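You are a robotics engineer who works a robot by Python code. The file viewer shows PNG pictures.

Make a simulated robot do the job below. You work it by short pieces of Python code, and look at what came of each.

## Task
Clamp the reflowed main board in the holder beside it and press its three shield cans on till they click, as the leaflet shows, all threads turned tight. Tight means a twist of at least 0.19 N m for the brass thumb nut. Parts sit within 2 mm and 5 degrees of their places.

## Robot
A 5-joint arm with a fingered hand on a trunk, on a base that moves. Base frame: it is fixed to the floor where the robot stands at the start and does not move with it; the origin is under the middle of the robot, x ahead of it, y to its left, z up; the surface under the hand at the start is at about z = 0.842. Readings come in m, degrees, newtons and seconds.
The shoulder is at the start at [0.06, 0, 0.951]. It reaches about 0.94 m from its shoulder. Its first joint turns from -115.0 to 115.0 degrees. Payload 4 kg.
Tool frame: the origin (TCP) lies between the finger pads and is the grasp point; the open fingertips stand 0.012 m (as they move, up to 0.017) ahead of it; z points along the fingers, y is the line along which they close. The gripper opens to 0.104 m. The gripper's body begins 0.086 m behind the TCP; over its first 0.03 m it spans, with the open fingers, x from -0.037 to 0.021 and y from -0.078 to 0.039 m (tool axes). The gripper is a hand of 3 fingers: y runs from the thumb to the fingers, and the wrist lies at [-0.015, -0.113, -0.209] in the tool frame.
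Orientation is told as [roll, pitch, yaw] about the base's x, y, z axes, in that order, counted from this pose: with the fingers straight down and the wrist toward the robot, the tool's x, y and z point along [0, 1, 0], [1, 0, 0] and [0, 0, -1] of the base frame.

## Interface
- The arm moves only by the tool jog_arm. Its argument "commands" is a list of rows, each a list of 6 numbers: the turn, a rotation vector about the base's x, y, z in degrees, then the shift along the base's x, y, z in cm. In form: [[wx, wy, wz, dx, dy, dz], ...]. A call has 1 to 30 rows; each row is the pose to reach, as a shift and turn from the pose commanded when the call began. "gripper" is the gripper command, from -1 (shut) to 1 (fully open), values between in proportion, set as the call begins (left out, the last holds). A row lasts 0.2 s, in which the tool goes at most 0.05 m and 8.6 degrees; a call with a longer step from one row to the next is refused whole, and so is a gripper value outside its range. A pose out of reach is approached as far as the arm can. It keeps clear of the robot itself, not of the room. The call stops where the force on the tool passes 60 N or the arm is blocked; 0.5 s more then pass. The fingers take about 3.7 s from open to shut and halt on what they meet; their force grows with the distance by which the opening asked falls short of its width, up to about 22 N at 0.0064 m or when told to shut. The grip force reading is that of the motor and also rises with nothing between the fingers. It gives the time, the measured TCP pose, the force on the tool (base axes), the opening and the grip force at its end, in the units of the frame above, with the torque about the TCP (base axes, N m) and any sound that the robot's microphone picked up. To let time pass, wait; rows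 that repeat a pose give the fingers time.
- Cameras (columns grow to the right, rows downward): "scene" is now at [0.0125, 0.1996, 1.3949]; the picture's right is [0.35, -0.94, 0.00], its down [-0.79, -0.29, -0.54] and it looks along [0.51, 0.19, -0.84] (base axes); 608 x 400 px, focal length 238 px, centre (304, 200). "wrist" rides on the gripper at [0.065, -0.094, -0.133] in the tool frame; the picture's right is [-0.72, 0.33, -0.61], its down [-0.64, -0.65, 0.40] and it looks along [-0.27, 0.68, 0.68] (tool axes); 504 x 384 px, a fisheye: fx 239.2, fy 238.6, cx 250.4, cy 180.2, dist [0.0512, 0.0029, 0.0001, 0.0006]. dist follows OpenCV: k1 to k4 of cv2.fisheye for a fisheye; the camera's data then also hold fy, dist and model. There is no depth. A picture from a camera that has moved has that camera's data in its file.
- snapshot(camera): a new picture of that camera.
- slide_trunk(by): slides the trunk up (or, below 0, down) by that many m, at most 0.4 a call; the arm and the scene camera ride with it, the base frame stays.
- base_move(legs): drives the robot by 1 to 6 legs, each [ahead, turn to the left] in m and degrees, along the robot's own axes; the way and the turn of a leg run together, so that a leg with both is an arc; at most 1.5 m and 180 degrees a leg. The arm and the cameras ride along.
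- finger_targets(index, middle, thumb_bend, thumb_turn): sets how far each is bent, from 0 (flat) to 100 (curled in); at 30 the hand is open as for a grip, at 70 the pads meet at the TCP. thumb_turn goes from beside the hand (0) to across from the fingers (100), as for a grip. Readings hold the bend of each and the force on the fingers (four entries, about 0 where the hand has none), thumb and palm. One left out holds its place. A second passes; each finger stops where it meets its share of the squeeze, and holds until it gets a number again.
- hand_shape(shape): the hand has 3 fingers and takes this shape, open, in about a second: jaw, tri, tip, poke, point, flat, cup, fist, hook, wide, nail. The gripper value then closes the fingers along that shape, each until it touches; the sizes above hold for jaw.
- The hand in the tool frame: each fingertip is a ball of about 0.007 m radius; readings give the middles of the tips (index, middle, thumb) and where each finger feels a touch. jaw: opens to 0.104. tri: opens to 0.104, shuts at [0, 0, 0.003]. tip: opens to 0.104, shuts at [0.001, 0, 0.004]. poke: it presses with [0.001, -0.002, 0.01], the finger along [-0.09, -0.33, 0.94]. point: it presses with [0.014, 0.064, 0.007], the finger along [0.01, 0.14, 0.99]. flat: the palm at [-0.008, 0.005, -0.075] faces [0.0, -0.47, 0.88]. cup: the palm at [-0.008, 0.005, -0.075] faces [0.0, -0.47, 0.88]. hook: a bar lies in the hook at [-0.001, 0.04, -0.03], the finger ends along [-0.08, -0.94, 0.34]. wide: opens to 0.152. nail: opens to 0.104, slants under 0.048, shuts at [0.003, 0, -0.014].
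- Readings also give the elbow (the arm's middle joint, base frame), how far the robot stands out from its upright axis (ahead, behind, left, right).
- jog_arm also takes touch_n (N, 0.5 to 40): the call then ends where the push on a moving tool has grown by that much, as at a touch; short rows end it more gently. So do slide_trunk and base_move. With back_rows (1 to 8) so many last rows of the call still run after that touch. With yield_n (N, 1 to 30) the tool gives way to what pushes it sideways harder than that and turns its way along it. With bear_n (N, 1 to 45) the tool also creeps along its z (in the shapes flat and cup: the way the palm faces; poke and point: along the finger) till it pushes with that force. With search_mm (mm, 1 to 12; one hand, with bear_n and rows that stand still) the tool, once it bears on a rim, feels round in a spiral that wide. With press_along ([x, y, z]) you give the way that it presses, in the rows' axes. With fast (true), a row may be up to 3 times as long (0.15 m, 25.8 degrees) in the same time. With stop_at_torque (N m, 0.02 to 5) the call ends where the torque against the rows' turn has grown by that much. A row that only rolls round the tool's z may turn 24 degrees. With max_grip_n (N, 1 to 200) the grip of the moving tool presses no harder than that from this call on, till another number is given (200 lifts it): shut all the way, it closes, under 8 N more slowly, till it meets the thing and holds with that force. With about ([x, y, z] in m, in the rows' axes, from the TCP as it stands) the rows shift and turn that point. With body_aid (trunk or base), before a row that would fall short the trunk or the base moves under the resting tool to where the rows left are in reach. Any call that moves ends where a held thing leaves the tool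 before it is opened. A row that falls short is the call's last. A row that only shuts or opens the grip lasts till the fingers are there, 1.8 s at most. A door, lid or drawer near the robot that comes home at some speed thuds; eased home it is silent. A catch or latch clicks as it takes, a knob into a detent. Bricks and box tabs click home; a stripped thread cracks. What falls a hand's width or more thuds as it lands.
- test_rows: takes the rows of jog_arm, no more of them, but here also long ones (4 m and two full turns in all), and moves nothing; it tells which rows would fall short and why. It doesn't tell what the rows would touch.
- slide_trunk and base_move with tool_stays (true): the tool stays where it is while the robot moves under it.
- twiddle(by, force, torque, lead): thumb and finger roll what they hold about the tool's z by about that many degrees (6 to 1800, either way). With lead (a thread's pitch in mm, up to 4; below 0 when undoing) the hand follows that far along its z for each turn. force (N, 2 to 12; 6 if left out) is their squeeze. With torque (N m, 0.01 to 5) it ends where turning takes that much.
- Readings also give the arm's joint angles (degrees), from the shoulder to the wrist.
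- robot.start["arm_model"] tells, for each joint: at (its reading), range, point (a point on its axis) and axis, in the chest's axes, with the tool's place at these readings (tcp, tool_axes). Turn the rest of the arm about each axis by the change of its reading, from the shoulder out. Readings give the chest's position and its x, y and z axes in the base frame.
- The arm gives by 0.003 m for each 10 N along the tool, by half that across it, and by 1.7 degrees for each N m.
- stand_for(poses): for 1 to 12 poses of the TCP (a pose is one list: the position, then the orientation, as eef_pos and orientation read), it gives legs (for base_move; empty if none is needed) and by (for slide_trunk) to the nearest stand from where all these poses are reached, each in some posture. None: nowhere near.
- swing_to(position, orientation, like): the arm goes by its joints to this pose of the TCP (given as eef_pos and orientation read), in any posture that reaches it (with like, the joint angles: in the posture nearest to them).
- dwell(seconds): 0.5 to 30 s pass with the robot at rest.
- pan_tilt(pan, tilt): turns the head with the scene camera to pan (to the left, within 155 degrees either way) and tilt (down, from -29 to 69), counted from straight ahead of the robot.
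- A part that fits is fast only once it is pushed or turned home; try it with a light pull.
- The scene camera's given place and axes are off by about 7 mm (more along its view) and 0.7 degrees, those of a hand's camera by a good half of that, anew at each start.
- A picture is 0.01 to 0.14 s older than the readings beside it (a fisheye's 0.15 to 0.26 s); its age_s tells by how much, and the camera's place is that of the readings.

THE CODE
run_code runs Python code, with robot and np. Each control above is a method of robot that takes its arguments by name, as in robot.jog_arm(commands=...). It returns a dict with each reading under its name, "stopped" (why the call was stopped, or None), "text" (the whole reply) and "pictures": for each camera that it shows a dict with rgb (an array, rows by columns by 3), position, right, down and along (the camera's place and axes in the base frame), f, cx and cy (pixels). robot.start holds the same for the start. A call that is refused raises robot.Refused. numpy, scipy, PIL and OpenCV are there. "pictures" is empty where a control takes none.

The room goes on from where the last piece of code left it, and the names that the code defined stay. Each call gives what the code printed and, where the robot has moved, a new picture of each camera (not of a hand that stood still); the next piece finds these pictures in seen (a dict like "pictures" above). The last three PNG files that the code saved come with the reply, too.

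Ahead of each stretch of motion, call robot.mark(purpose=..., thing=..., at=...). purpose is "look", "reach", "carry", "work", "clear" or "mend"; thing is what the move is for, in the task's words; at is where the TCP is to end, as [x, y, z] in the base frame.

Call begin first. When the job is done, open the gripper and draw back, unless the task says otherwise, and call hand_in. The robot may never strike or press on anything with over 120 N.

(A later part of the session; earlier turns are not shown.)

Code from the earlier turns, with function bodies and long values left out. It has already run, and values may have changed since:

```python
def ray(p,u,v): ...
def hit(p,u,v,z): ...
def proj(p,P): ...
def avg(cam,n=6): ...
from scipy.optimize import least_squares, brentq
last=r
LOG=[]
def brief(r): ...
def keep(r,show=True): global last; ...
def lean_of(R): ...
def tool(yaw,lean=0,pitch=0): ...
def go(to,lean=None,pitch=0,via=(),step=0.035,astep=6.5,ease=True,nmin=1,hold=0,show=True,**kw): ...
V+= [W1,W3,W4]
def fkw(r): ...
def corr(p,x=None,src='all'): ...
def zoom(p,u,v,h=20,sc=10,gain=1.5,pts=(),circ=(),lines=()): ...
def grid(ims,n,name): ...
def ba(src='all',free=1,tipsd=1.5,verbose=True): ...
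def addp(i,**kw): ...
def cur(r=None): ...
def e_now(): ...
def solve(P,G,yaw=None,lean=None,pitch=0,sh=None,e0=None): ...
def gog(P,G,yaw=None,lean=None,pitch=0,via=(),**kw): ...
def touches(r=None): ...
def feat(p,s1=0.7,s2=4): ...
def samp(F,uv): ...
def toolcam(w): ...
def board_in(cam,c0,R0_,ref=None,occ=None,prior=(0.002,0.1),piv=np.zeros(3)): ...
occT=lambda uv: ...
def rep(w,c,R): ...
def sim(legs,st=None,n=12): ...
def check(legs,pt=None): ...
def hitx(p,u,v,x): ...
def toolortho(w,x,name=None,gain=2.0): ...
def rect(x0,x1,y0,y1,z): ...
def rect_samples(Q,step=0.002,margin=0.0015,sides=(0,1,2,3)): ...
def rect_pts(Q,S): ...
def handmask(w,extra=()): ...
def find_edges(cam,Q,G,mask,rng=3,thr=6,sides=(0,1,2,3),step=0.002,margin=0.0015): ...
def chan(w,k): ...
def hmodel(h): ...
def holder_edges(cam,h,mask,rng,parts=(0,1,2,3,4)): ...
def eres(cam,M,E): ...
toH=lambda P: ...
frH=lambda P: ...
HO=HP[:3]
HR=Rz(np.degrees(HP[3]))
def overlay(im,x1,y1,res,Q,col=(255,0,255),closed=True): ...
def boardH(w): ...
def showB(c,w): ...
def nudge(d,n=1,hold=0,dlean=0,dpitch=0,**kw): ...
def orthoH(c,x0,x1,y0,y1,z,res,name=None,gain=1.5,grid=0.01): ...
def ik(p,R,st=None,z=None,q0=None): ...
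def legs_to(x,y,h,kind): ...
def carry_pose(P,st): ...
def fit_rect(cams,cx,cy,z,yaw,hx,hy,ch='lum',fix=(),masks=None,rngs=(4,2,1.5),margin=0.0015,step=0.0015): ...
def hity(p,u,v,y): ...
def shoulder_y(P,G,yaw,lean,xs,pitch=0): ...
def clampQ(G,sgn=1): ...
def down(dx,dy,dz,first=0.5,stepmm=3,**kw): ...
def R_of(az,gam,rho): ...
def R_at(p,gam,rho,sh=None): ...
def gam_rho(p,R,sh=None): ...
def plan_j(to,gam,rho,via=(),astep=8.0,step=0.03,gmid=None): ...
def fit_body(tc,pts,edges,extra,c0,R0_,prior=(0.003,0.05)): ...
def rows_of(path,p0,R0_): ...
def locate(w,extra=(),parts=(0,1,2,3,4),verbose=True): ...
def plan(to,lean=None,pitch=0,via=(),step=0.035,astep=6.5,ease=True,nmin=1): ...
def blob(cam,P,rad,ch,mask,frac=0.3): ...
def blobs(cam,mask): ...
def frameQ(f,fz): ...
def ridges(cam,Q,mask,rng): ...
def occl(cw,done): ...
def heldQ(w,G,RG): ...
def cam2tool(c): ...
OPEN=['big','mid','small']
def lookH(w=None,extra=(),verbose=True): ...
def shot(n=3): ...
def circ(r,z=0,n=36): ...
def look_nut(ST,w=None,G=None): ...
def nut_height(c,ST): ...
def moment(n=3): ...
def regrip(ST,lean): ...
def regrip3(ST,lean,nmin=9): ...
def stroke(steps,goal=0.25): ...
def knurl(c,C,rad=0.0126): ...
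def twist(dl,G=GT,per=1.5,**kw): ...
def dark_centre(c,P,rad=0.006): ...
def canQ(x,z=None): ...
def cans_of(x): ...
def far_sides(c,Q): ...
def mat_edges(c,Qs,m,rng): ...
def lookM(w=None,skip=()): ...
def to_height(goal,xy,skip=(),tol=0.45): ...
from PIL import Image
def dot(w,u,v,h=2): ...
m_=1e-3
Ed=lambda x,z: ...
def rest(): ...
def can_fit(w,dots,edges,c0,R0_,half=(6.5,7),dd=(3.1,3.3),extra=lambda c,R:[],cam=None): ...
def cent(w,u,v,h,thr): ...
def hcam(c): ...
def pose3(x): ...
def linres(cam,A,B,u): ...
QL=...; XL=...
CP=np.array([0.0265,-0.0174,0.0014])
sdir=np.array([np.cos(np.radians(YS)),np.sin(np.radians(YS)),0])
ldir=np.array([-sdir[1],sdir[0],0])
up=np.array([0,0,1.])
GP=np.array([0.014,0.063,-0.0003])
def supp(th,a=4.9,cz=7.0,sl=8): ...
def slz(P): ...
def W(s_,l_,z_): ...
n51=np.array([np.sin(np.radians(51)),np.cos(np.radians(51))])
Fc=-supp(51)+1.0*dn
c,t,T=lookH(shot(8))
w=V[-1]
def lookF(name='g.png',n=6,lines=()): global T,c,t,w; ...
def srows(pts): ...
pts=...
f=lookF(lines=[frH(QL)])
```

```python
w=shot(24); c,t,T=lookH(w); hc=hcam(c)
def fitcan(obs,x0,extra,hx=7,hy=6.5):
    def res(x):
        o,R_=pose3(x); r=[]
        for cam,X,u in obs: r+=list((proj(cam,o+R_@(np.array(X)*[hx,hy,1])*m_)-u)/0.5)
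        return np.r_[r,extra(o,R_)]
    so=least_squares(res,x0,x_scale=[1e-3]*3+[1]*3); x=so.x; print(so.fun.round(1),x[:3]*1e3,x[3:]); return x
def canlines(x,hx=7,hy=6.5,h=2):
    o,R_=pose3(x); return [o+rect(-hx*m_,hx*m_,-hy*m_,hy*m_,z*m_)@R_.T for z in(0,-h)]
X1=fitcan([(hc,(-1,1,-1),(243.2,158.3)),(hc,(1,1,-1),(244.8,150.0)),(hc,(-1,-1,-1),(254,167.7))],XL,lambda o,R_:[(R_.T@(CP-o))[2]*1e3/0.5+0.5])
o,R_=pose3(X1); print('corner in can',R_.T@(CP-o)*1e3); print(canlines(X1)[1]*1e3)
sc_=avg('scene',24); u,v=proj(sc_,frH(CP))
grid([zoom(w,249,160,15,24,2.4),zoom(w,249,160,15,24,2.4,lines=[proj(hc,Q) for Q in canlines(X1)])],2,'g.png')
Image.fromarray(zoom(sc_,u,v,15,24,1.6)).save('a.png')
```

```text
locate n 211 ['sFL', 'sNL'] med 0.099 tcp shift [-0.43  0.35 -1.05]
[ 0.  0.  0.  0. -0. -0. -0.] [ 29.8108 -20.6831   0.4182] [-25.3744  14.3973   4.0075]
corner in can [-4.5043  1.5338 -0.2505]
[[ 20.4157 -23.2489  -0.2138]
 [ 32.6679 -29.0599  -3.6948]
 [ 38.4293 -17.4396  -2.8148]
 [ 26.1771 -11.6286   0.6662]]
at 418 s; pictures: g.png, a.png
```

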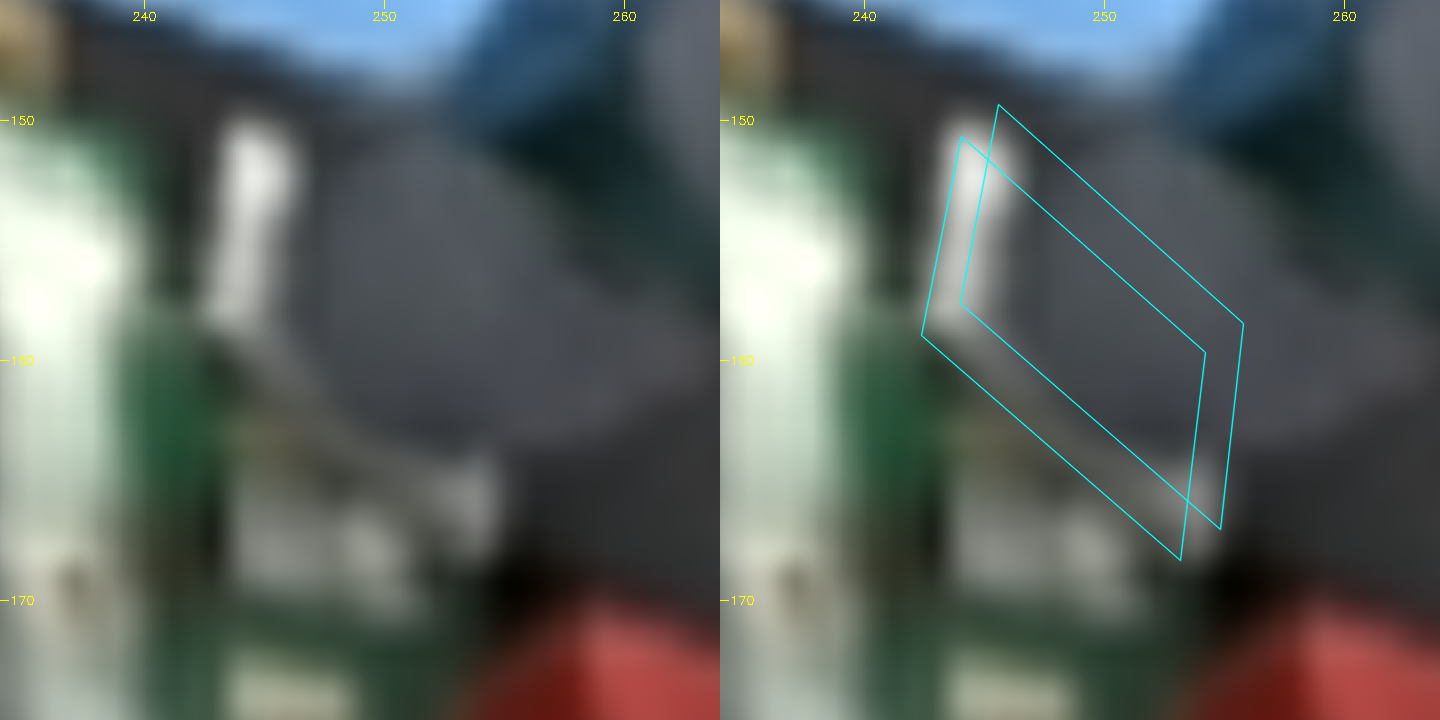

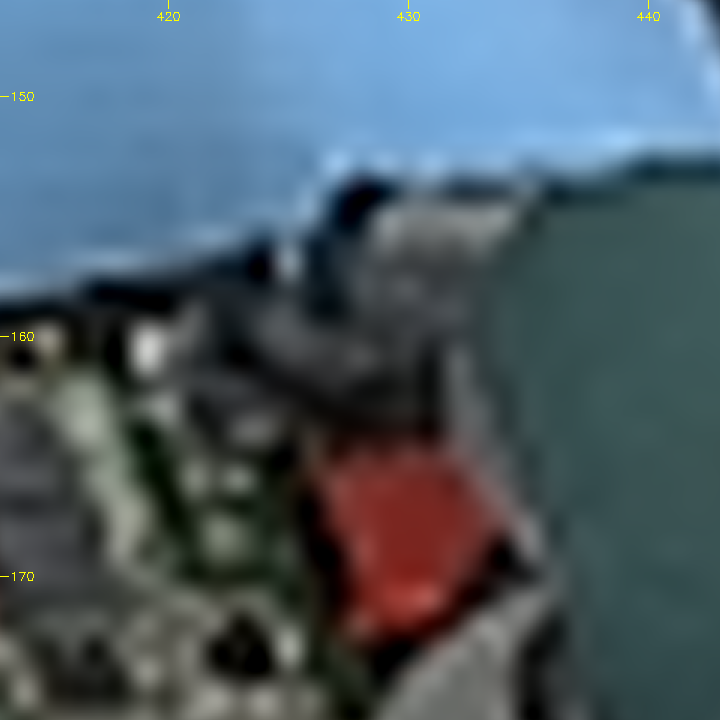

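```python
ims=[]
OPEN_=list(OPEN)
for i in (3,4,5,12,22,24,31,34):
    cc_=corr(V[i])
    if i>=22:
        try: cc_=lookH(V[i])[0]
        except Exception as e: print(e)
    u,v=proj(cc_,frH([0.026,-0.013,0])); print(i,toH(cc_['position'])*1e3,u,v)
    ims.append(zoom(V[i],u,v,26,7,1.8,pts=[proj(cc_,frH(CP))]))
grid(ims,4,'g.png')
ims=[]
for i in (22,23,47,len(V)-1):
    cc_=lookH(V[i])[0]
    for q in ([-0.035,0.011,0],[-0.005,0.026,0]):
        u,v=proj(cc_,frH(q)); ims.append(zoom(V[i],u,v,15,12,2.0,pts=[(u,v)]))
grid(ims,4,'a.png')
```

```text
3 [-50.2797 -51.7148 184.9992] 154.00042468636943 208.86871065603702
4 [-107.3148   19.8559  191.6889] 238.71154428796427 288.8505652701008
5 [-248.7927   31.0056  160.3596] 200.50958895365912 409.450821230453
12 [-159.0839   20.7242  123.9633] 208.64881354498127 78.31908120887115
   locate n 148 ['sNR', 'tri'] med 0.11 tcp shift [ 0.42 -0.78 -1.03]
22 [-104.8861  -87.8085   86.2994] 246.94806103571463 258.94443829388763
   locate n 314 ['sFR', 'sNL', 'sNR', 'tri'] med 0.049 tcp shift [-0.37  0.29 -0.44]
24 [-43.9636 -25.2392 198.5374] 164.6799517064505 270.61077763751473
   locate n 260 ['sNL', 'tri'] med 0.049 tcp shift [ 0.38  0.56 -1.05]
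31 [-81.0072   8.7846 136.6867] 204.60376679583953 177.5268459627779
   locate n 6 [] med 0.0 tcp shift [-0.  0. -0.]
34 [   7.0557 -176.5116  137.8721] -85.65727065263249 45.839665289375716
   locate n 148 ['sNR', 'tri'] med 0.11 tcp shift [ 0.42 -0.78 -1.03]
   locate n 192 ['sNR', 'tri'] med 0.054 tcp shift [-0.1   0.75 -0.51]
   locate n 280 ['sNL', 'tri'] med 0.052 tcp shift [-0.36  0.5  -0.26]
   locate n 211 ['sFL', 'sNL'] med 0.099 tcp shift [-0.43  0.35 -1.05]
at 418 s; pictures: g.png, a.png
```

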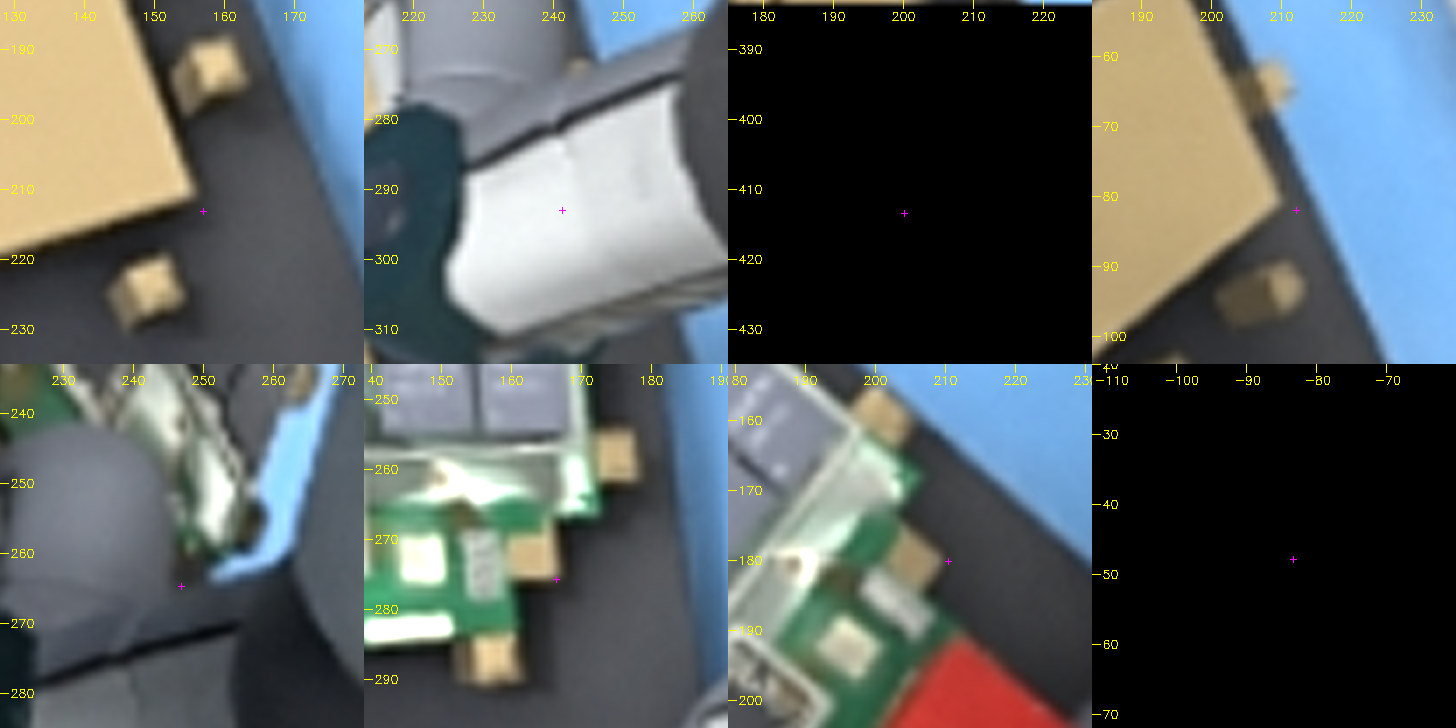

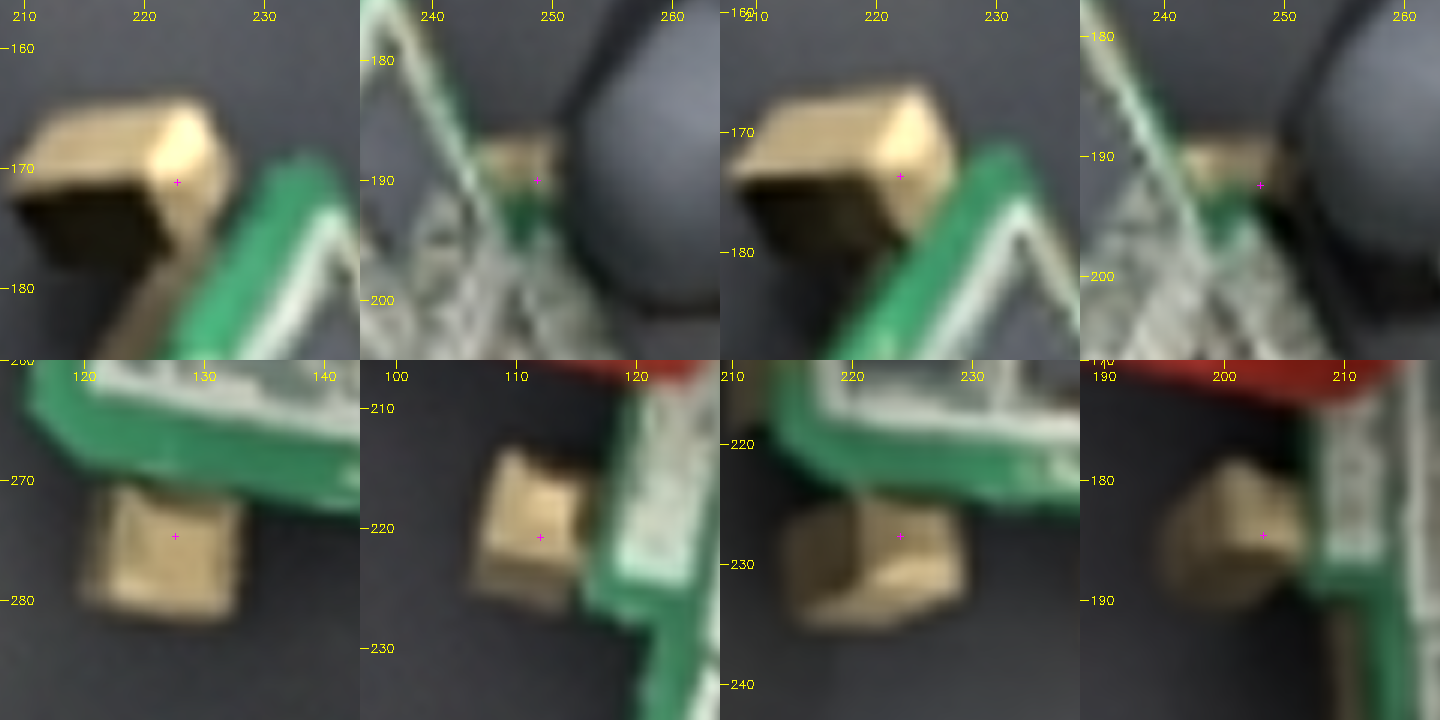

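```python
keep(robot.dwell(seconds=4))
F_=np.array(last['mean force']); print(F_@sdir,F_@ldir,F_[2])
print([ (r['time_s'],r['mean force']) for r in LOG if 'mean force' in r and not r.get('touch')][-12:])
f=lookF(n=10,lines=[frH(Q) for Q in canlines(X1)])
for r in LOG:
    if 52<r['time_s']<62 or 88<r['time_s']<91 or 110<r['time_s']<113: print(r['time_s'],r['eef_pos'],r['force'],r.get('mean force'))
```

```text
time_s 421.5 | stopped None | eef_pos [0.4399, 0.3851, 0.8721] | orientation [0.1, 0.1, -31.1] | force [-0.1, -0.5, 1.2] | moment [-0.02, -0.06, 0.0] | finger_gap 0.0907 | grasp_force 0.2 | bend [28.0, 100.0, 51.0, 98.0] | finger forces [0.8, 0.1, 0.1, 0.1, 0.0, 0.1] | fingertips [[0.0143, 0.0638, -0.0003], [-0.0099, -0.0065, -0.0575], [0.0009, -0.0409, 0.0027]] | joint angles [-59.6, 5.4, 0.0, 125.6, 0.0, 12.1, 0.2] | robot x, y, heading [0.0245, 0.6753, -90.8] | chest position [0.0278, 0.6772, 0.952]
   EXTRA {'mean force': [0.52, -0.38, 0.59], 'touch': [[0.0132, 0.062, 0.004], None, None]}
0.6402969469361237 -0.06942492163682094 0.59
[(256.7, [0.24, 0.39, 0.12]), (333.9, [0.47, 0.04, -0.01]), (346.2, [0.12, 0.29, -0.25]), (364.1, [-0.03, 0.03, 0.04]), (392.9, [-0.14, -0.08, -0.15]), (395.0, [-0.33, 0.38, -0.1]), (396.9, [0.25, 0.08, 0.36]), (399.2, [0.21, 0.06, -0.03]), (405.6, [0.29, -0.46, 0.15]), (406.9, [-0.09, 0.14, 0.04]), (411.2, [-0.07, -0.02, -0.15]), (413.2, [-0.06, -0.08, -0.07])]
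   locate n 212 ['sFL', 'sNL'] med 0.099 tcp shift [-0.39  0.35 -0.59]
F [-1.0893  0.383   5.7473] tip read [-0.2829  0.6654  5.7476] [-31.23   0.07   0.25]
touch [-2.1118 -0.3757  1.4451]
52.7 [0.462, 0.3822, 0.8665] [0.5, 0.0, -0.2] None
53.2 [0.4628, 0.381, 0.8646] [0.2, 0.0, 0.0] None
54.3 [0.4628, 0.3811, 0.8647] [0.7, 0.6, 0.3] [0.28, 0.02, -0.04]
55.2 [0.4548, 0.3794, 0.8625] [0.0, 0.1, -0.5] None
56.5 [0.4547, 0.3795, 0.8623] [0.5, 0.7, -0.7] [-0.04, 0.22, 0.17]
58.4 [0.4752, 0.3804, 0.8685] [0.2, -0.1, -0.5] None
59.5 [0.4782, 0.3792, 0.8649] [-1.2, 0.1, -0.3] None
60.5 [0.4784, 0.378, 0.8624] [-3.1, 0.2, 1.7] None
61.0 [0.4786, 0.3806, 0.8624] [-0.8, -0.3, 0.0] None
61.9 [0.4787, 0.3809, 0.8625] [-3.1, 0.9, -0.9] [-1.82, 0.44, -0.34]
89.5 [0.4821, 0.3318, 0.8735] [1.7, -0.1, 1.1] None
90.3 [0.4827, 0.3323, 0.8724] [2.6, 0.6, 3.6] None
112.4 [0.4867, 0.4292, 0.8728] [0.5, 0.6, 1.5] None
at 422 s; pictures: scene, wrist, g.png
```

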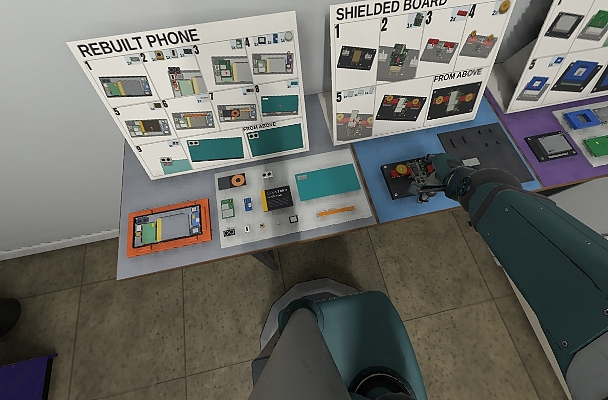

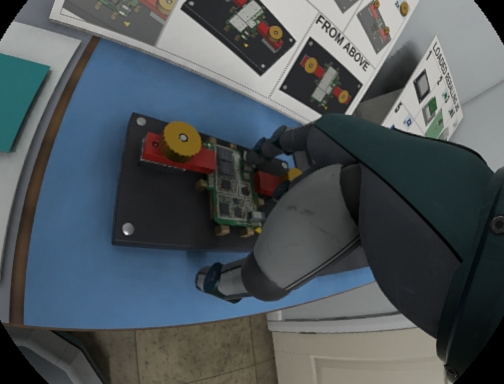

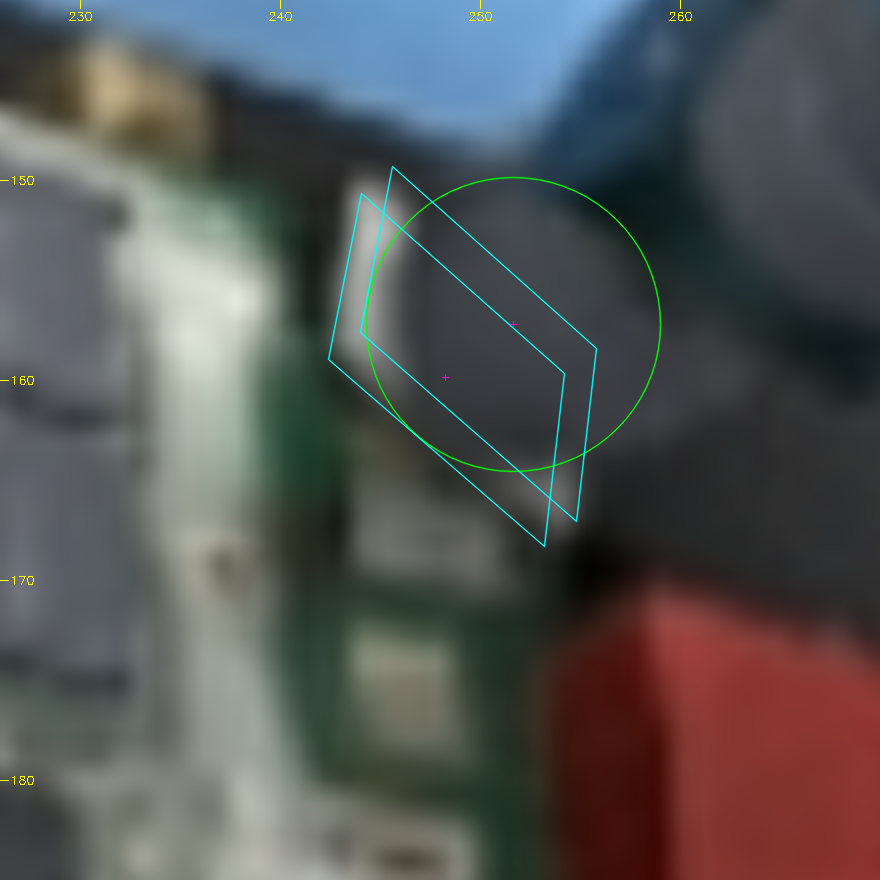

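```python
pts=[np.array(q)-f for q in ((-0.3,0,6.5),(0.2,-0.3,7.3),(0.2,-0.6,8.2),(-0.3,-1.0,9.2),(-1.5,-1.2,10.3),(-2.5,-1.2,11))]
keep(robot.jog_arm(commands=srows(pts)),False)
keep(robot.finger_targets(thumb_bend=28))
f=lookF(n=10,lines=[frH(Q) for Q in canlines(XL,h=1.4)])
```

```text
time_s 424.3 | stopped None | eef_pos [0.4398, 0.3852, 0.8766] | orientation [0.0, 0.0, -31.3] | force [-1.2, -0.2, -0.6] | moment [0.02, 0.0, 0.04] | finger_gap 0.0938 | grasp_force 0.1 | bend [28.0, 100.0, 37.0, 98.0] | finger forces [0.0, 0.0, 0.0, 0.0, 0.0, 0.0] | fingertips [[0.014, 0.063, 0.0005], [-0.0099, -0.0065, -0.0575], [0.0025, -0.0454, 0.003]] | joint angles [-59.4, 4.7, 0.0, 125.3, 0.0, 13.1, 0.0] | robot x, y, heading [0.0245, 0.6753, -90.8] | chest position [0.0278, 0.6772, 0.952]
   EXTRA {'mean force': [0.02, 0.02, 0.1]}
   locate n 223 ['sFL', 'sNL'] med 0.098 tcp shift [-0.51  0.59 -1.19]
F [-2.0992 -0.9822 10.6878] tip read [-2.1001 -0.9805  9.8878] [-31.29   0.06   0.12]
at 424 s; pictures: scene, wrist, g.png
```

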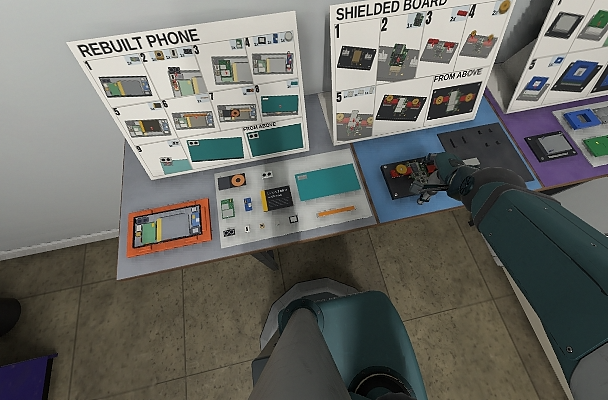

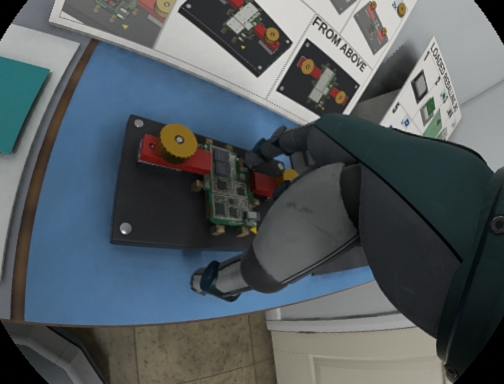

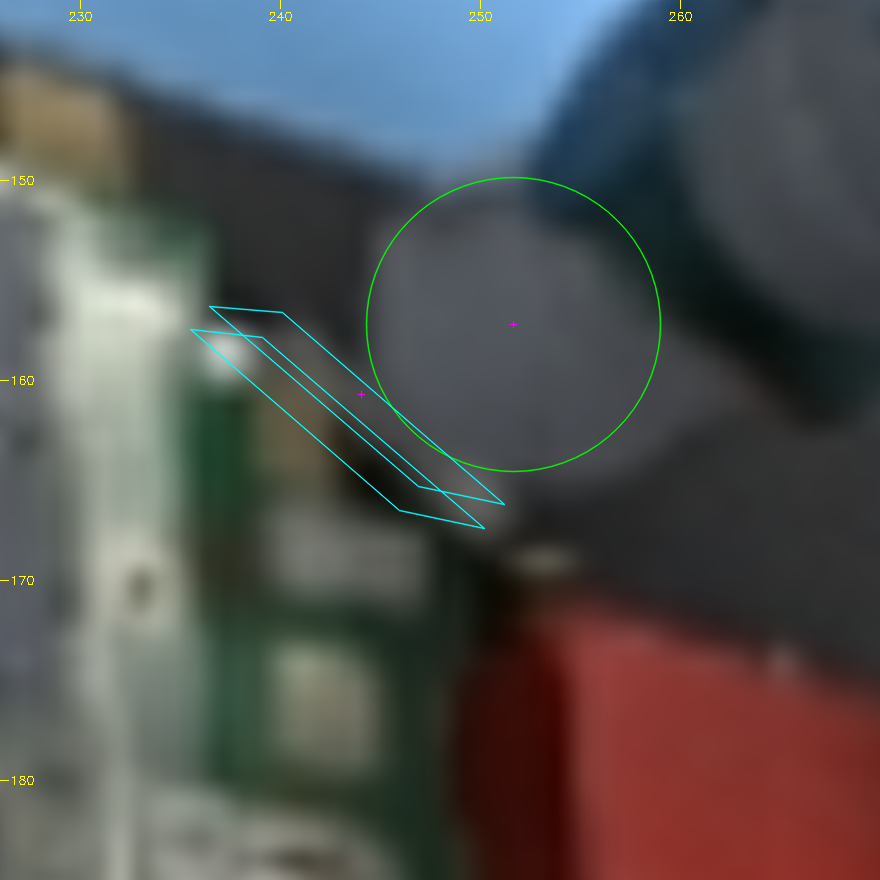

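```python
pts=[np.array(q)-f for q in ((-3.2,-0.8,9.3),(-3.2,-0.8,8.3),(-2.7,-0.8,7.5),(-2.1,-0.8,6.7),(-1.4,-0.8,6.0),(-0.6,-0.8,5.5),(0.4,-0.8,5.2))]
keep(robot.jog_arm(commands=srows(pts),touch_n=3.5)); rest(); brief(last)
f=lookF(n=10,lines=[frH(canlines(XL,h=1.4)[0])])
```

```text
time_s 426.0 | stopped None | eef_pos [0.4405, 0.384, 0.8716] | orientation [0.0, 0.0, -31.3] | force [-1.6, 0.6, 1.0] | moment [-0.04, -0.06, -0.01] | finger_gap 0.1098 | grasp_force 0.7 | bend [29.0, 100.0, 29.0, 97.0] | finger forces [1.3, 0.1, 0.0, 0.1, 0.1, 0.0] | fingertips [[0.014, 0.063, 0.0005], [-0.0099, -0.0065, -0.0575], [0.0001, -0.0614, 0.001]] | joint angles [-59.4, 5.5, 0.0, 125.5, 0.0, 12.1, 0.0] | robot x, y, heading [0.0245, 0.6753, -90.8] | chest position [0.0278, 0.6772, 0.952]
   EXTRA {'touch': [[0.0136, 0.0628, 0.0064], None, None], "joints allow a turn about the tool's z of": [0.0, 0.0]}
time_s 426.5 | stopped None | eef_pos [0.4404, 0.3841, 0.8717] | orientation [0.0, -0.1, -31.3] | force [-0.2, -0.1, 0.9] | moment [-0.03, -0.07, 0.02] | finger_gap 0.1099 | grasp_force 0.0 | bend [29.0, 100.0, 29.0, 97.0] | finger forces [1.0, 0.0, 0.0, 0.0, 0.0, 0.0] | fingertips [[0.014, 0.063, 0.0005], [-0.0099, -0.0065, -0.0575], [0.0001, -0.0614, 0.001]] | joint angles [-59.4, 5.5, 0.0, 125.5, 0.0, 12.0, 0.0] | robot x, y, heading [0.0245, 0.6753, -90.8] | chest position [0.0277, 0.6773, 0.952]
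   EXTRA {'mean force': [-0.52, 0.03, 1.09], 'touch': [[0.0136, 0.064, 0.0063], None, None]}
   locate n 214 ['sFL', 'sNL'] med 0.099 tcp shift [-0.22  0.69 -1.13]
F [-0.7117 -1.0083  5.2217] tip read [-0.7118 -1.0056  4.4217] [-31.27   0.01   0.19]
touch [ 0.2785 -1.4087 -1.3798]
at 426 s; pictures: scene, wrist, g.png
```

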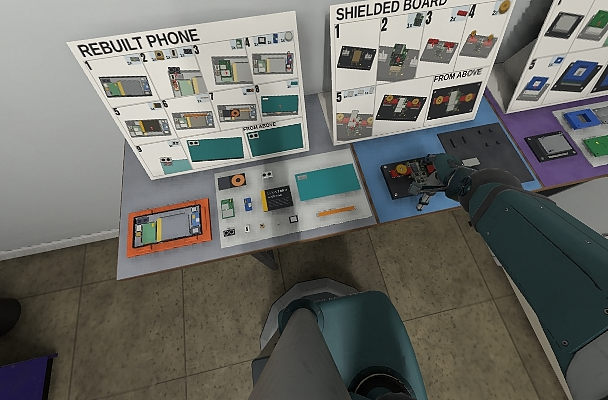

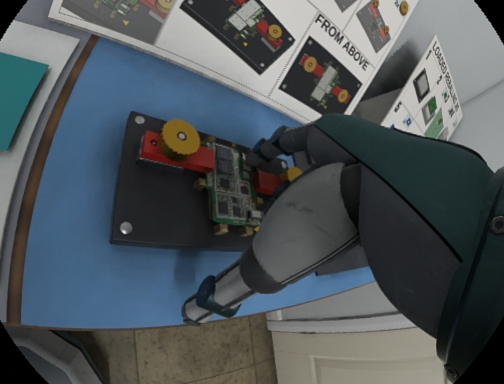

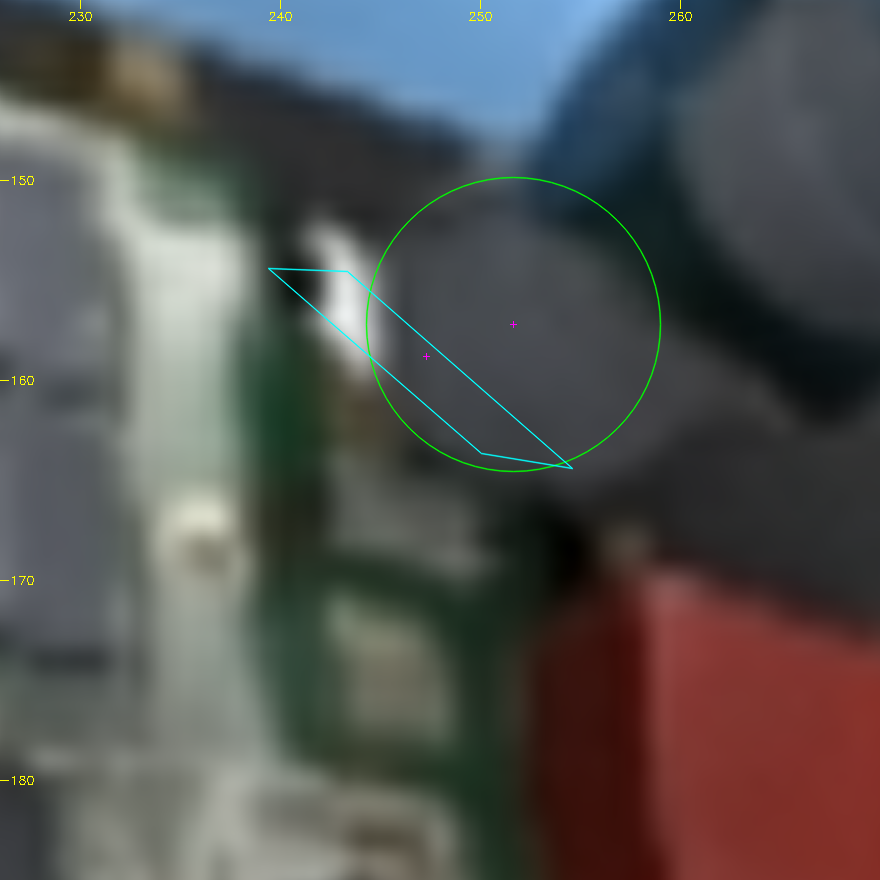

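```python
pts=[np.array(q)-f for q in ((1.3,-1,5.25),(3.3,-1,4.8),(5.2,-1.2,3.7),(6.8,-1.4,1.9),(7.8,-1.6,0.2),(8.6,-1.8,-1.0),(9.5,-2.0,-1.6))]
keep(robot.jog_arm(commands=srows(pts),touch_n=3.5)); rest(); brief(last)
f=lookF(n=10,lines=[frH(canlines(XL,h=1.4)[0])])
```

```text
time_s 428.2 | stopped None | eef_pos [0.4495, 0.378, 0.8653] | orientation [0.0, 0.0, -31.3] | force [-0.2, -0.5, -0.1] | moment [0.02, -0.04, -0.03] | finger_gap 0.1095 | grasp_force 0.0 | bend [29.0, 100.0, 29.0, 97.0] | finger forces [0.0, 0.0, 0.0, 0.0, 0.1, 0.1] | fingertips [[0.014, 0.063, 0.0005], [-0.0099, -0.0065, -0.0575], [0.0001, -0.0614, 0.001]] | joint angles [-59.3, 7.7, 0.0, 123.9, 0.0, 11.5, -0.1] | robot x, y, heading [0.0245, 0.6753, -90.8] | chest position [0.0277, 0.6773, 0.952]
   EXTRA {"joints allow a turn about the tool's z of": [0.0, 0.0]}
time_s 428.7 | stopped None | eef_pos [0.4496, 0.378, 0.8651] | orientation [0.0, 0.0, -31.3] | force [0.2, -0.5, 0.5] | moment [-0.02, -0.02, -0.02] | finger_gap 0.1095 | grasp_force 0.0 | bend [29.0, 100.0, 29.0, 97.0] | finger forces [0.1, 0.0, 0.0, 0.0, 0.1, 0.1] | fingertips [[0.014, 0.063, 0.0005], [-0.0099, -0.0065, -0.0575], [0.0001, -0.0614, 0.001]] | joint angles [-59.3, 7.7, 0.0, 123.9, 0.0, 11.5, 0.0] | robot x, y, heading [0.0245, 0.6753, -90.8] | chest position [0.0278, 0.6772, 0.952]
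   EXTRA {'mean force': [0.49, 0.1, 0.12]}
   locate n 218 ['sFL', 'sNL'] med 0.058 tcp shift [-0.56  0.54 -1.  ]
F [ 9.5196 -2.0799 -1.1079] tip read [ 9.5193 -2.0786 -1.9079] [-31.35   0.03   0.09]
at 429 s; pictures: scene, wrist, g.png
```

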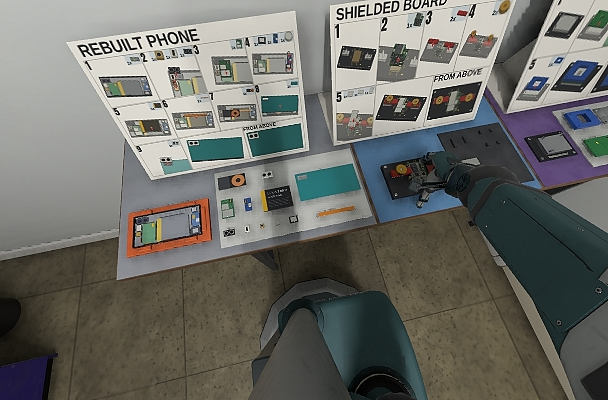

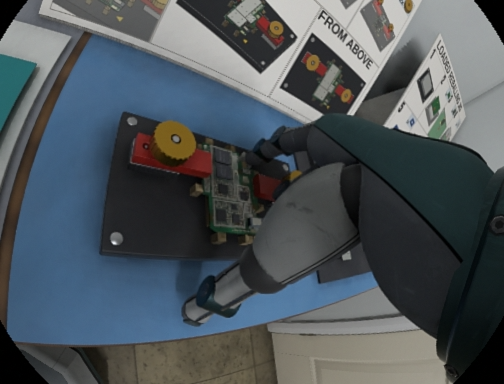

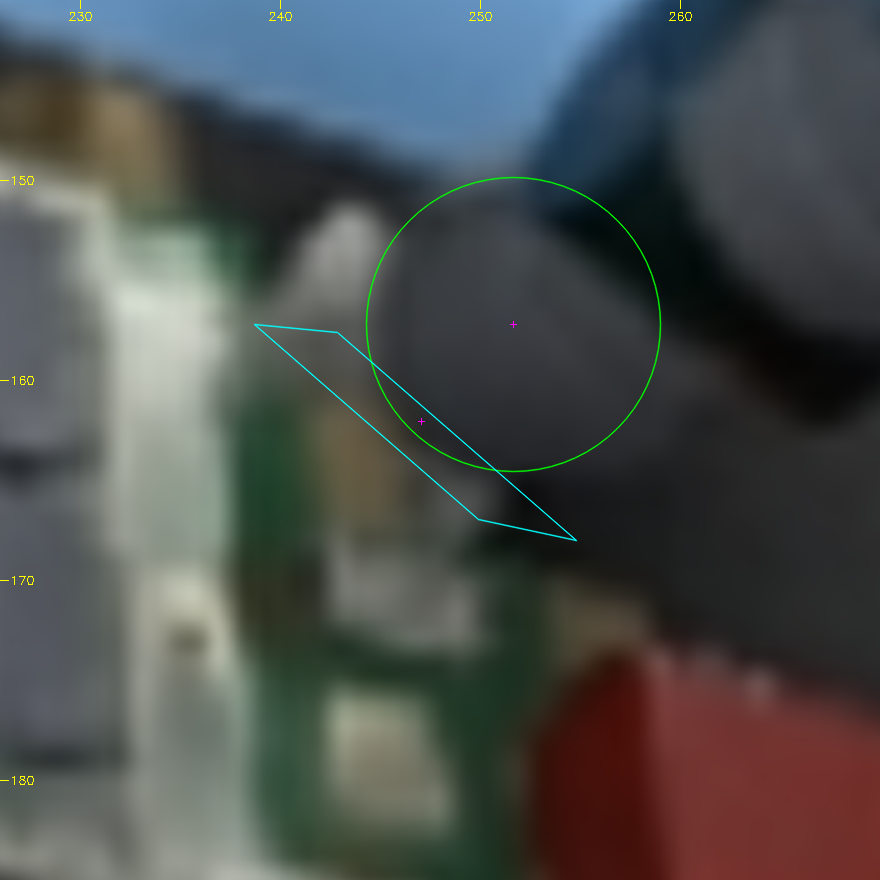

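```python
for z in(-0.0072,-0.008): print([ (toH(hit(c,*q,HO[2]+z))*1e3).round(1) for q in((243.3,150.7),(238.5,157.8),(249.5,167.8))])
print(toH(t+T@GP)*1e3)
def hrows(pts): return [[0.,0.,0.]+[float(x) for x in HR@np.array(q,float)/10] for q in pts]
keep(robot.jog_arm(commands=hrows([(0,0,0)]*4+[(0.3*k,-1.6*k,0) for k in range(1,8)]+[(2.1,-11.2,0)]*3),bear_n=2.0))
f=lookF(n=10); print(toH(t+T@GP)*1e3)
```

```text
[array([ 43.8, -22.1,  -7.2]), array([ 34.8, -16. ,  -7.2]), array([ 27.8, -26.8,  -7.2])]
[array([ 44.5, -22.8,  -8. ]), array([ 35.4, -16.6,  -8. ]), array([ 28.4, -27.5,  -8. ])]
[ 33.5805 -24.0944   0.2921]
time_s 432.0 | stopped None | eef_pos [0.4518, 0.369, 0.8641] | orientation [-0.6, -0.2, -31.3] | force [0.1, 0.2, 1.2] | moment [-0.03, -0.08, 0.03] | finger_gap 0.1098 | grasp_force 0.6 | bend [28.0, 100.0, 29.0, 97.0] | finger forces [1.3, 0.0, 0.0, 0.0, 0.0, 0.0] | fingertips [[0.014, 0.063, 0.0005], [-0.0099, -0.0065, -0.0575], [0.0001, -0.0614, 0.001]] | joint angles [-58.6, 9.0, 0.0, 122.6, 0.0, 11.4, -0.8] | robot x, y, heading [0.0245, 0.6753, -90.8] | chest position [0.0277, 0.6773, 0.952]
   EXTRA {'mean force': [-0.34, 0.63, 2.18], 'touch': [[0.0147, 0.063, 0.0059], None, None], "joints allow a turn about the tool's z of": [0.0, 0.0]}
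   locate n 222 ['sFL', 'sNL'] med 0.097 tcp shift [-0.1   0.37 -1.48]
F [17.5586 -8.999  -3.038 ] tip read [17.5603 -9.005  -3.838 ] [-31.47  -0.13  -0.43]
touch [17.5901 -8.3461 -9.2431]
[ 36.8954 -34.1697  -1.638 ]
at 432 s; pictures: scene, wrist, g.png
```

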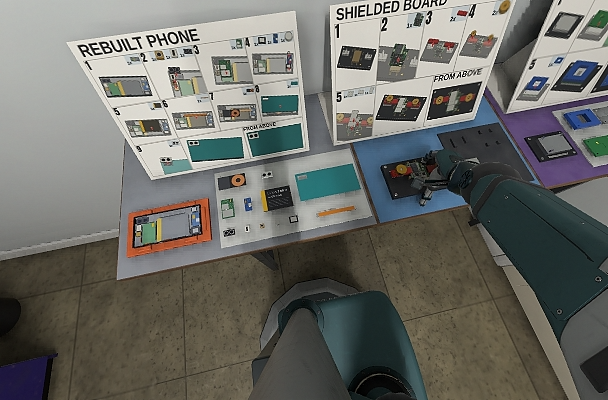

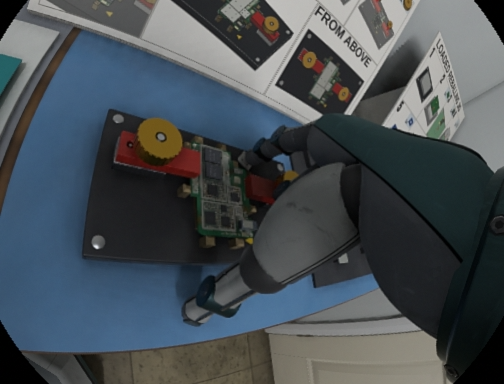

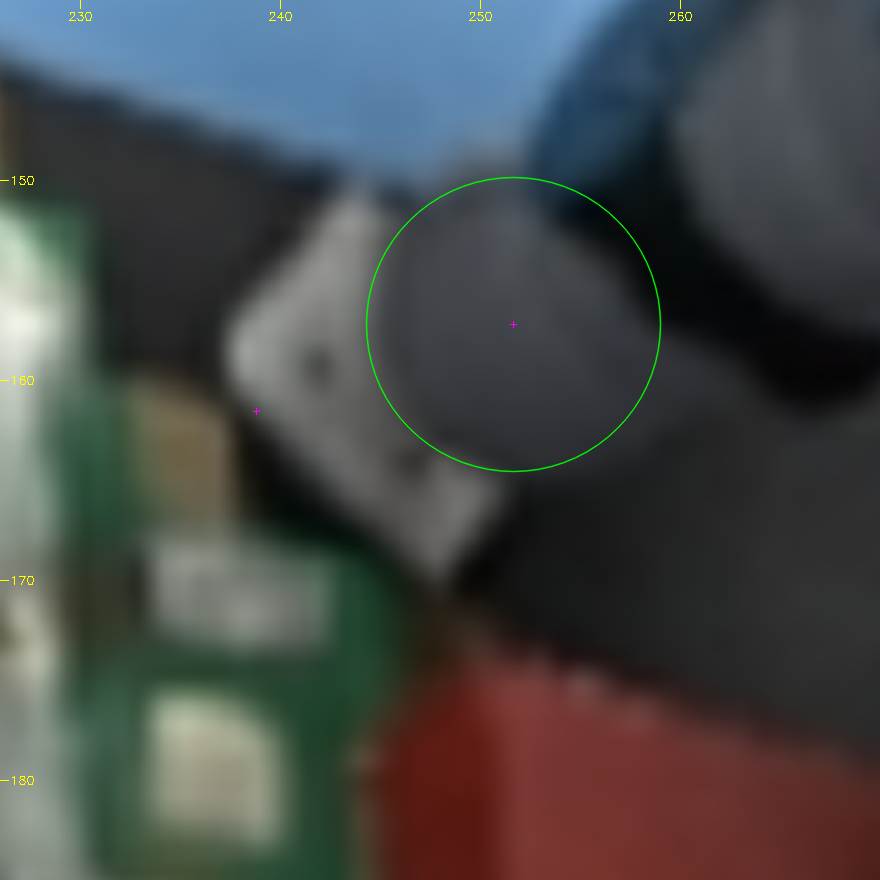

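```python
print([ (toH(hit(c,*q,HO[2]-0.0078))*1e3).round(1) for q in((243.7,150.2),(237,158.3),(247.5,170))])
tc=toolcam(V[72]); d=ray(tc,220,268)
for x in(0.008,0.011,0.014): print('knuckle cap',tc['position']+d*(x-tc['position'][0])/d[0])
d=ray(tc,271,212)
for x in(-0.001,-0.003): print('middle cap',tc['position']+d*(x-tc['position'][0])/d[0])
def sdbox(P,lo,hi):
    q=np.maximum(np.array(lo)-P,P-np.array(hi)); return np.linalg.norm(np.maximum(q,0),axis=-1)+np.minimum(q.max(-1),0)
def sdcyl(P,cx,cy,r,z0,z1):
    q=np.stack([np.hypot(P[...,0]-cx,P[...,1]-cy)-r,np.maximum(z0-P[...,2],P[...,2]-z1)],-1); return np.linalg.norm(np.maximum(q,0),axis=-1)+np.minimum(q.max(-1),0)
OBS={'post':lambda P:sdbox(P,(15.5,-29,-9),(21.5,-23,2.5)),'clamp':lambda P:sdbox(P,(-3.8,-71,0.8),(12.7,-20,8.7)),'block':lambda P:sdbox(P,(-5,-72.4,-9),(13.3,-40.2,0.7)),
     'nut':lambda P:sdcyl(P,4.2,-52.2,13,8.7,22.5),'board':lambda P:np.minimum(sdbox(P,(-32,-17.1,-9),(27.3,22,0.8)),sdbox(P,(-32,-9.7,0),(38,22,2)))}
def seg(A,B,r0,r1,n=8): return np.c_[np.linspace(A,B,n),np.linspace(r0,r1,n)]
def thumb(gap): 
    y=-(gap/2+8); return np.vstack([seg((2,y,-14.5),(2,y-22,-20),7,9.5),seg((2,y-22,-20),(4,-42,-52),9.5,12)])
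MID=seg((-10,12,-24),(-9,-12,-32),9.5,8)
shx=np.array([0.033,0.975,0.952])
for xy_ in((39,-66),(41,-70),(41.5,-73)):
    for ps_ in(-56,-60,-64,-68,-74):
        Tt,yw,l_=solve(frH(np.r_[xy_,-8.3]*m_),[0.001,0,-0.006],yaw=ps_,sh=shx); R_=tool(yw,l_)
        o={}
        for nm,S in(('th',thumb(20)),('mid',MID)):
            Pw=toH(Tt+S[:,:3]*m_@R_.T)*1e3; dd={k:float((g(Pw)-S[:,3]).min().round(1)) for k,g in OBS.items()}; o[nm]={k:v for k,v in dd.items() if v<6}
        print(xy_,ps_,'lean %.1f'%l_,o,ik(Tt,R_,(0.034,1.035,-90.8))[0])
```

```text
[array([ 46.7, -31.6,  -7.8]), array([ 36. , -23.3,  -7.8]), array([ 27.4, -33.3,  -7.8])]
knuckle cap [ 0.008  -0.0417 -0.022 ]
knuckle cap [ 0.011  -0.0444 -0.0285]
knuckle cap [ 0.014  -0.0471 -0.0349]
middle cap [-0.001  -0.0007 -0.0343]
middle cap [-0.003   0.0023 -0.031 ]
(39, -66) -56 lean 0.8 {'th': {'post': -5.1, 'clamp': -4.3, 'block': 0.3, 'nut': 1.8}, 'mid': {'nut': 0.7}} [-35.8  75.4  12.3  52.5   1.5]
(39, -66) -60 lean 3.7 {'th': {'post': -5.7, 'clamp': -2.8, 'block': 2.0, 'nut': 3.0, 'board': 5.2}, 'mid': {'clamp': 5.2, 'nut': -0.2}} [-35.7  75.4  12.3  52.7   6.3]
(39, -66) -64 lean 6.6 {'th': {'post': -6.1, 'clamp': -1.2, 'block': 3.7, 'nut': 4.1, 'board': 4.3}, 'mid': {'clamp': 4.2, 'nut': -1.1}} [-35.5  75.5  12.3  52.9  11.1]
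(39, -66) -68 lean 9.6 {'th': {'post': -5.8, 'clamp': 0.5, 'block': 5.4, 'nut': 5.1, 'board': 3.5}, 'mid': {'clamp': 3.2, 'nut': -2.1}} [-35.3  75.5  12.3  53.2  15.9]
(39, -66) -74 lean 14.4 {'th': {'post': -3.9, 'clamp': 2.9, 'board': 2.4}, 'mid': {'clamp': 1.5, 'block': 5.5, 'nut': -3.7}} [-35.1  70.2  23.1  47.4  23.2]
(41, -70) -56 lean 0.8 {'th': {'post': -1.8, 'clamp': -2.4, 'block': -0.2, 'nut': -0.1}, 'mid': {'nut': 4.4}} [-35.8  75.6  12.3  51.3   1.5]
(41, -70) -60 lean 3.6 {'th': {'post': -2.7, 'clamp': -0.8, 'block': 1.7, 'nut': 1.1}, 'mid': {'nut': 3.5}} [-35.6  75.6  12.3  51.6   6.3]
(41, -70) -64 lean 6.6 {'th': {'post': -3.2, 'clamp': 0.8, 'block': 3.5, 'nut': 2.3}, 'mid': {'clamp': 5.9, 'nut': 2.5}} [-35.5  75.6  12.3  51.8  11.1]
(41, -70) -68 lean 9.6 {'th': {'post': -3.0, 'clamp': 2.5, 'block': 5.4, 'nut': 3.4}, 'mid': {'clamp': 4.8, 'nut': 1.5}} [-35.3  75.7  12.3  52.   15.9]
(41, -70) -74 lean 14.4 {'th': {'post': -1.5, 'clamp': 4.7, 'nut': 5.0}, 'mid': {'clamp': 3.2, 'nut': -0.1}} [-35.1  75.8  12.3  52.3  23.2]
(41.5, -73) -56 lean 0.7 {'th': {'post': 1.0, 'clamp': -1.9, 'block': -0.7, 'nut': -1.8}, 'mid': {}} [-35.7  75.7  12.3  50.6   1.4]
(41.5, -73) -60 lean 3.6 {'th': {'post': 0.0, 'clamp': -0.3, 'block': 1.0, 'nut': -0.6}, 'mid': {'nut': 5.6}} [-35.5  75.7  12.3  50.9   6.2]
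(41.5, -73) -64 lean 6.5 {'th': {'post': -0.5, 'clamp': 1.3, 'block': 2.9, 'nut': 0.6}, 'mid': {'nut': 4.7}} [-35.4  75.8  12.3  51.1  11. ]
(41.5, -73) -68 lean 9.5 {'th': {'post': -0.5, 'clamp': 3.0, 'block': 4.7, 'nut': 1.8}, 'mid': {'clamp': 5.3, 'nut': 3.6}} [-35.2  75.8  12.3  51.3  15.9]
(41.5, -73) -74 lean 14.3 {'th': {'post': 0.4, 'clamp': 5.2, 'nut': 3.4}, 'mid': {'clamp': 3.6, 'nut': 1.9}} [-35.   75.9  12.3  51.6  23.1]
at 432 s; pictures: none, as the robot has not moved
```

```python
keep(robot.jog_arm(commands=hrows([(0.1*k,-2.0*k,0) for k in range(1,6)]+[(0.5,-10,0)]),bear_n=2.0))
p,R=cur()
go(p+[0,0,0.045],0,0,nmin=4,hold=3)
c,t,T=lookH(shot(8)); w=V[-1]
u,v=proj(c,frH([0.038,-0.042,-0.007]))
Image.fromarray(zoom(w,u,v,25,16,1.8)).save('g.png')
for dz in(0,0.05,0.1):
    for yb in(0.99,1.005,1.02):
        shx=np.array([0.032,yb-0.06,0.952+dz]); Tt,yw,l_=solve(frH([0.0415,-0.074,-0.0083]),[0.001,0,-0.006],yaw=-67,sh=shx); print(dz,yb,l_,ik(Tt,tool(yw,l_),(0.033,yb,-90.8),0.952+dz))
```

```text
time_s 432.8 | stopped None | eef_pos [0.4538, 0.3657, 0.8644] | orientation [-0.5, 0.0, -31.5] | force [-0.4, 1.3, 1.1] | moment [-0.01, -0.06, 0.01] | finger_gap 0.1098 | grasp_force 0.8 | bend [28.0, 100.0, 29.0, 97.0] | finger forces [1.5, 0.0, 0.0, 0.1, 0.0, 0.0] | fingertips [[0.014, 0.063, 0.0005], [-0.0099, -0.0065, -0.0575], [0.0001, -0.0614, 0.001]] | joint angles [-58.5, 9.2, 0.0, 122.3, 0.0, 11.4, -0.9] | robot x, y, heading [0.0245, 0.6753, -90.8] | chest position [0.0277, 0.6773, 0.952]
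   EXTRA {'touch': [[0.0128, 0.0628, 0.0061], None, None], 'out of reach, approached as far as the arm can': "row 2 (row 2: the arm can't take that pose from this posture; short by 0.002 m and 0.0 degrees)", "joints allow a turn about the tool's z of": [0.0, 0.0]}
time_s 434.2 | stopped None | eef_pos [0.4528, 0.366, 0.908] | orientation [0.0, 0.2, -32.4] | force [0.1, 0.0, 0.1] | moment [0.03, 0.02, 0.07] | finger_gap 0.1098 | grasp_force 0.0 | bend [29.0, 100.0, 29.0, 97.0] | finger forces [0.0, 0.0, 0.0, 0.0, 0.1, 0.0] | fingertips [[0.014, 0.063, 0.0005], [-0.0099, -0.0065, -0.0575], [0.0001, -0.0614, 0.001]] | joint angles [-58.3, 5.1, 0.0, 119.0, 0.0, 19.0, 0.1] | robot x, y, heading [0.0245, 0.6753, -90.8] | chest position [0.0278, 0.6772, 0.952]
   EXTRA {'mean force': [0.08, 0.36, 0.31], "joints allow a turn about the tool's z of": [0.0, 0.0]}
   locate n 264 ['sFL', 'sNL', 'tri'] med 0.053 tcp shift [-0.55  0.52 -0.64]
0 0.99 10.182088717276217 (array([-37.1,  59.9,  42. ,  40. ,  16.7]), np.float64(0.0004))
0 1.005 9.691253362323941 (array([-36.5,  64.9,  32.5,  44.6,  15.9]), np.float64(0.0004))
0 1.02 9.217527306188657 (array([-35.9,  75.4,  12.3,  54. ,  15.2]), np.float64(0.0047))
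0.05 0.99 10.182088717276217 (array([-37.1,  62.4,  45.4,  34. ,  16.7]), np.float64(0.0004))
0.05 1.005 9.691253362323941 (array([-36.5,  66.6,  37.2,  38.1,  15.9]), np.float64(0.0004))
0.05 1.02 9.217527306188657 (array([-35.9,  73.2,  24.3,  44.5,  15.1]), np.float64(0.0004))
0.1 0.99 10.182088717276217 (array([-37.1,  66.1,  46.5,  29.2,  16.7]), np.float64(0.0004))
0.1 1.005 9.691253362323941 (array([-36.5,  70.1,  38.7,  33.2,  15.9]), np.float64(0.0004))
0.1 1.02 9.217527306188657 (array([-35.9,  76. ,  27.1,  39. ,  15.1]), np.float64(0.0004))
at 434 s; pictures: scene, wrist, g.png
```

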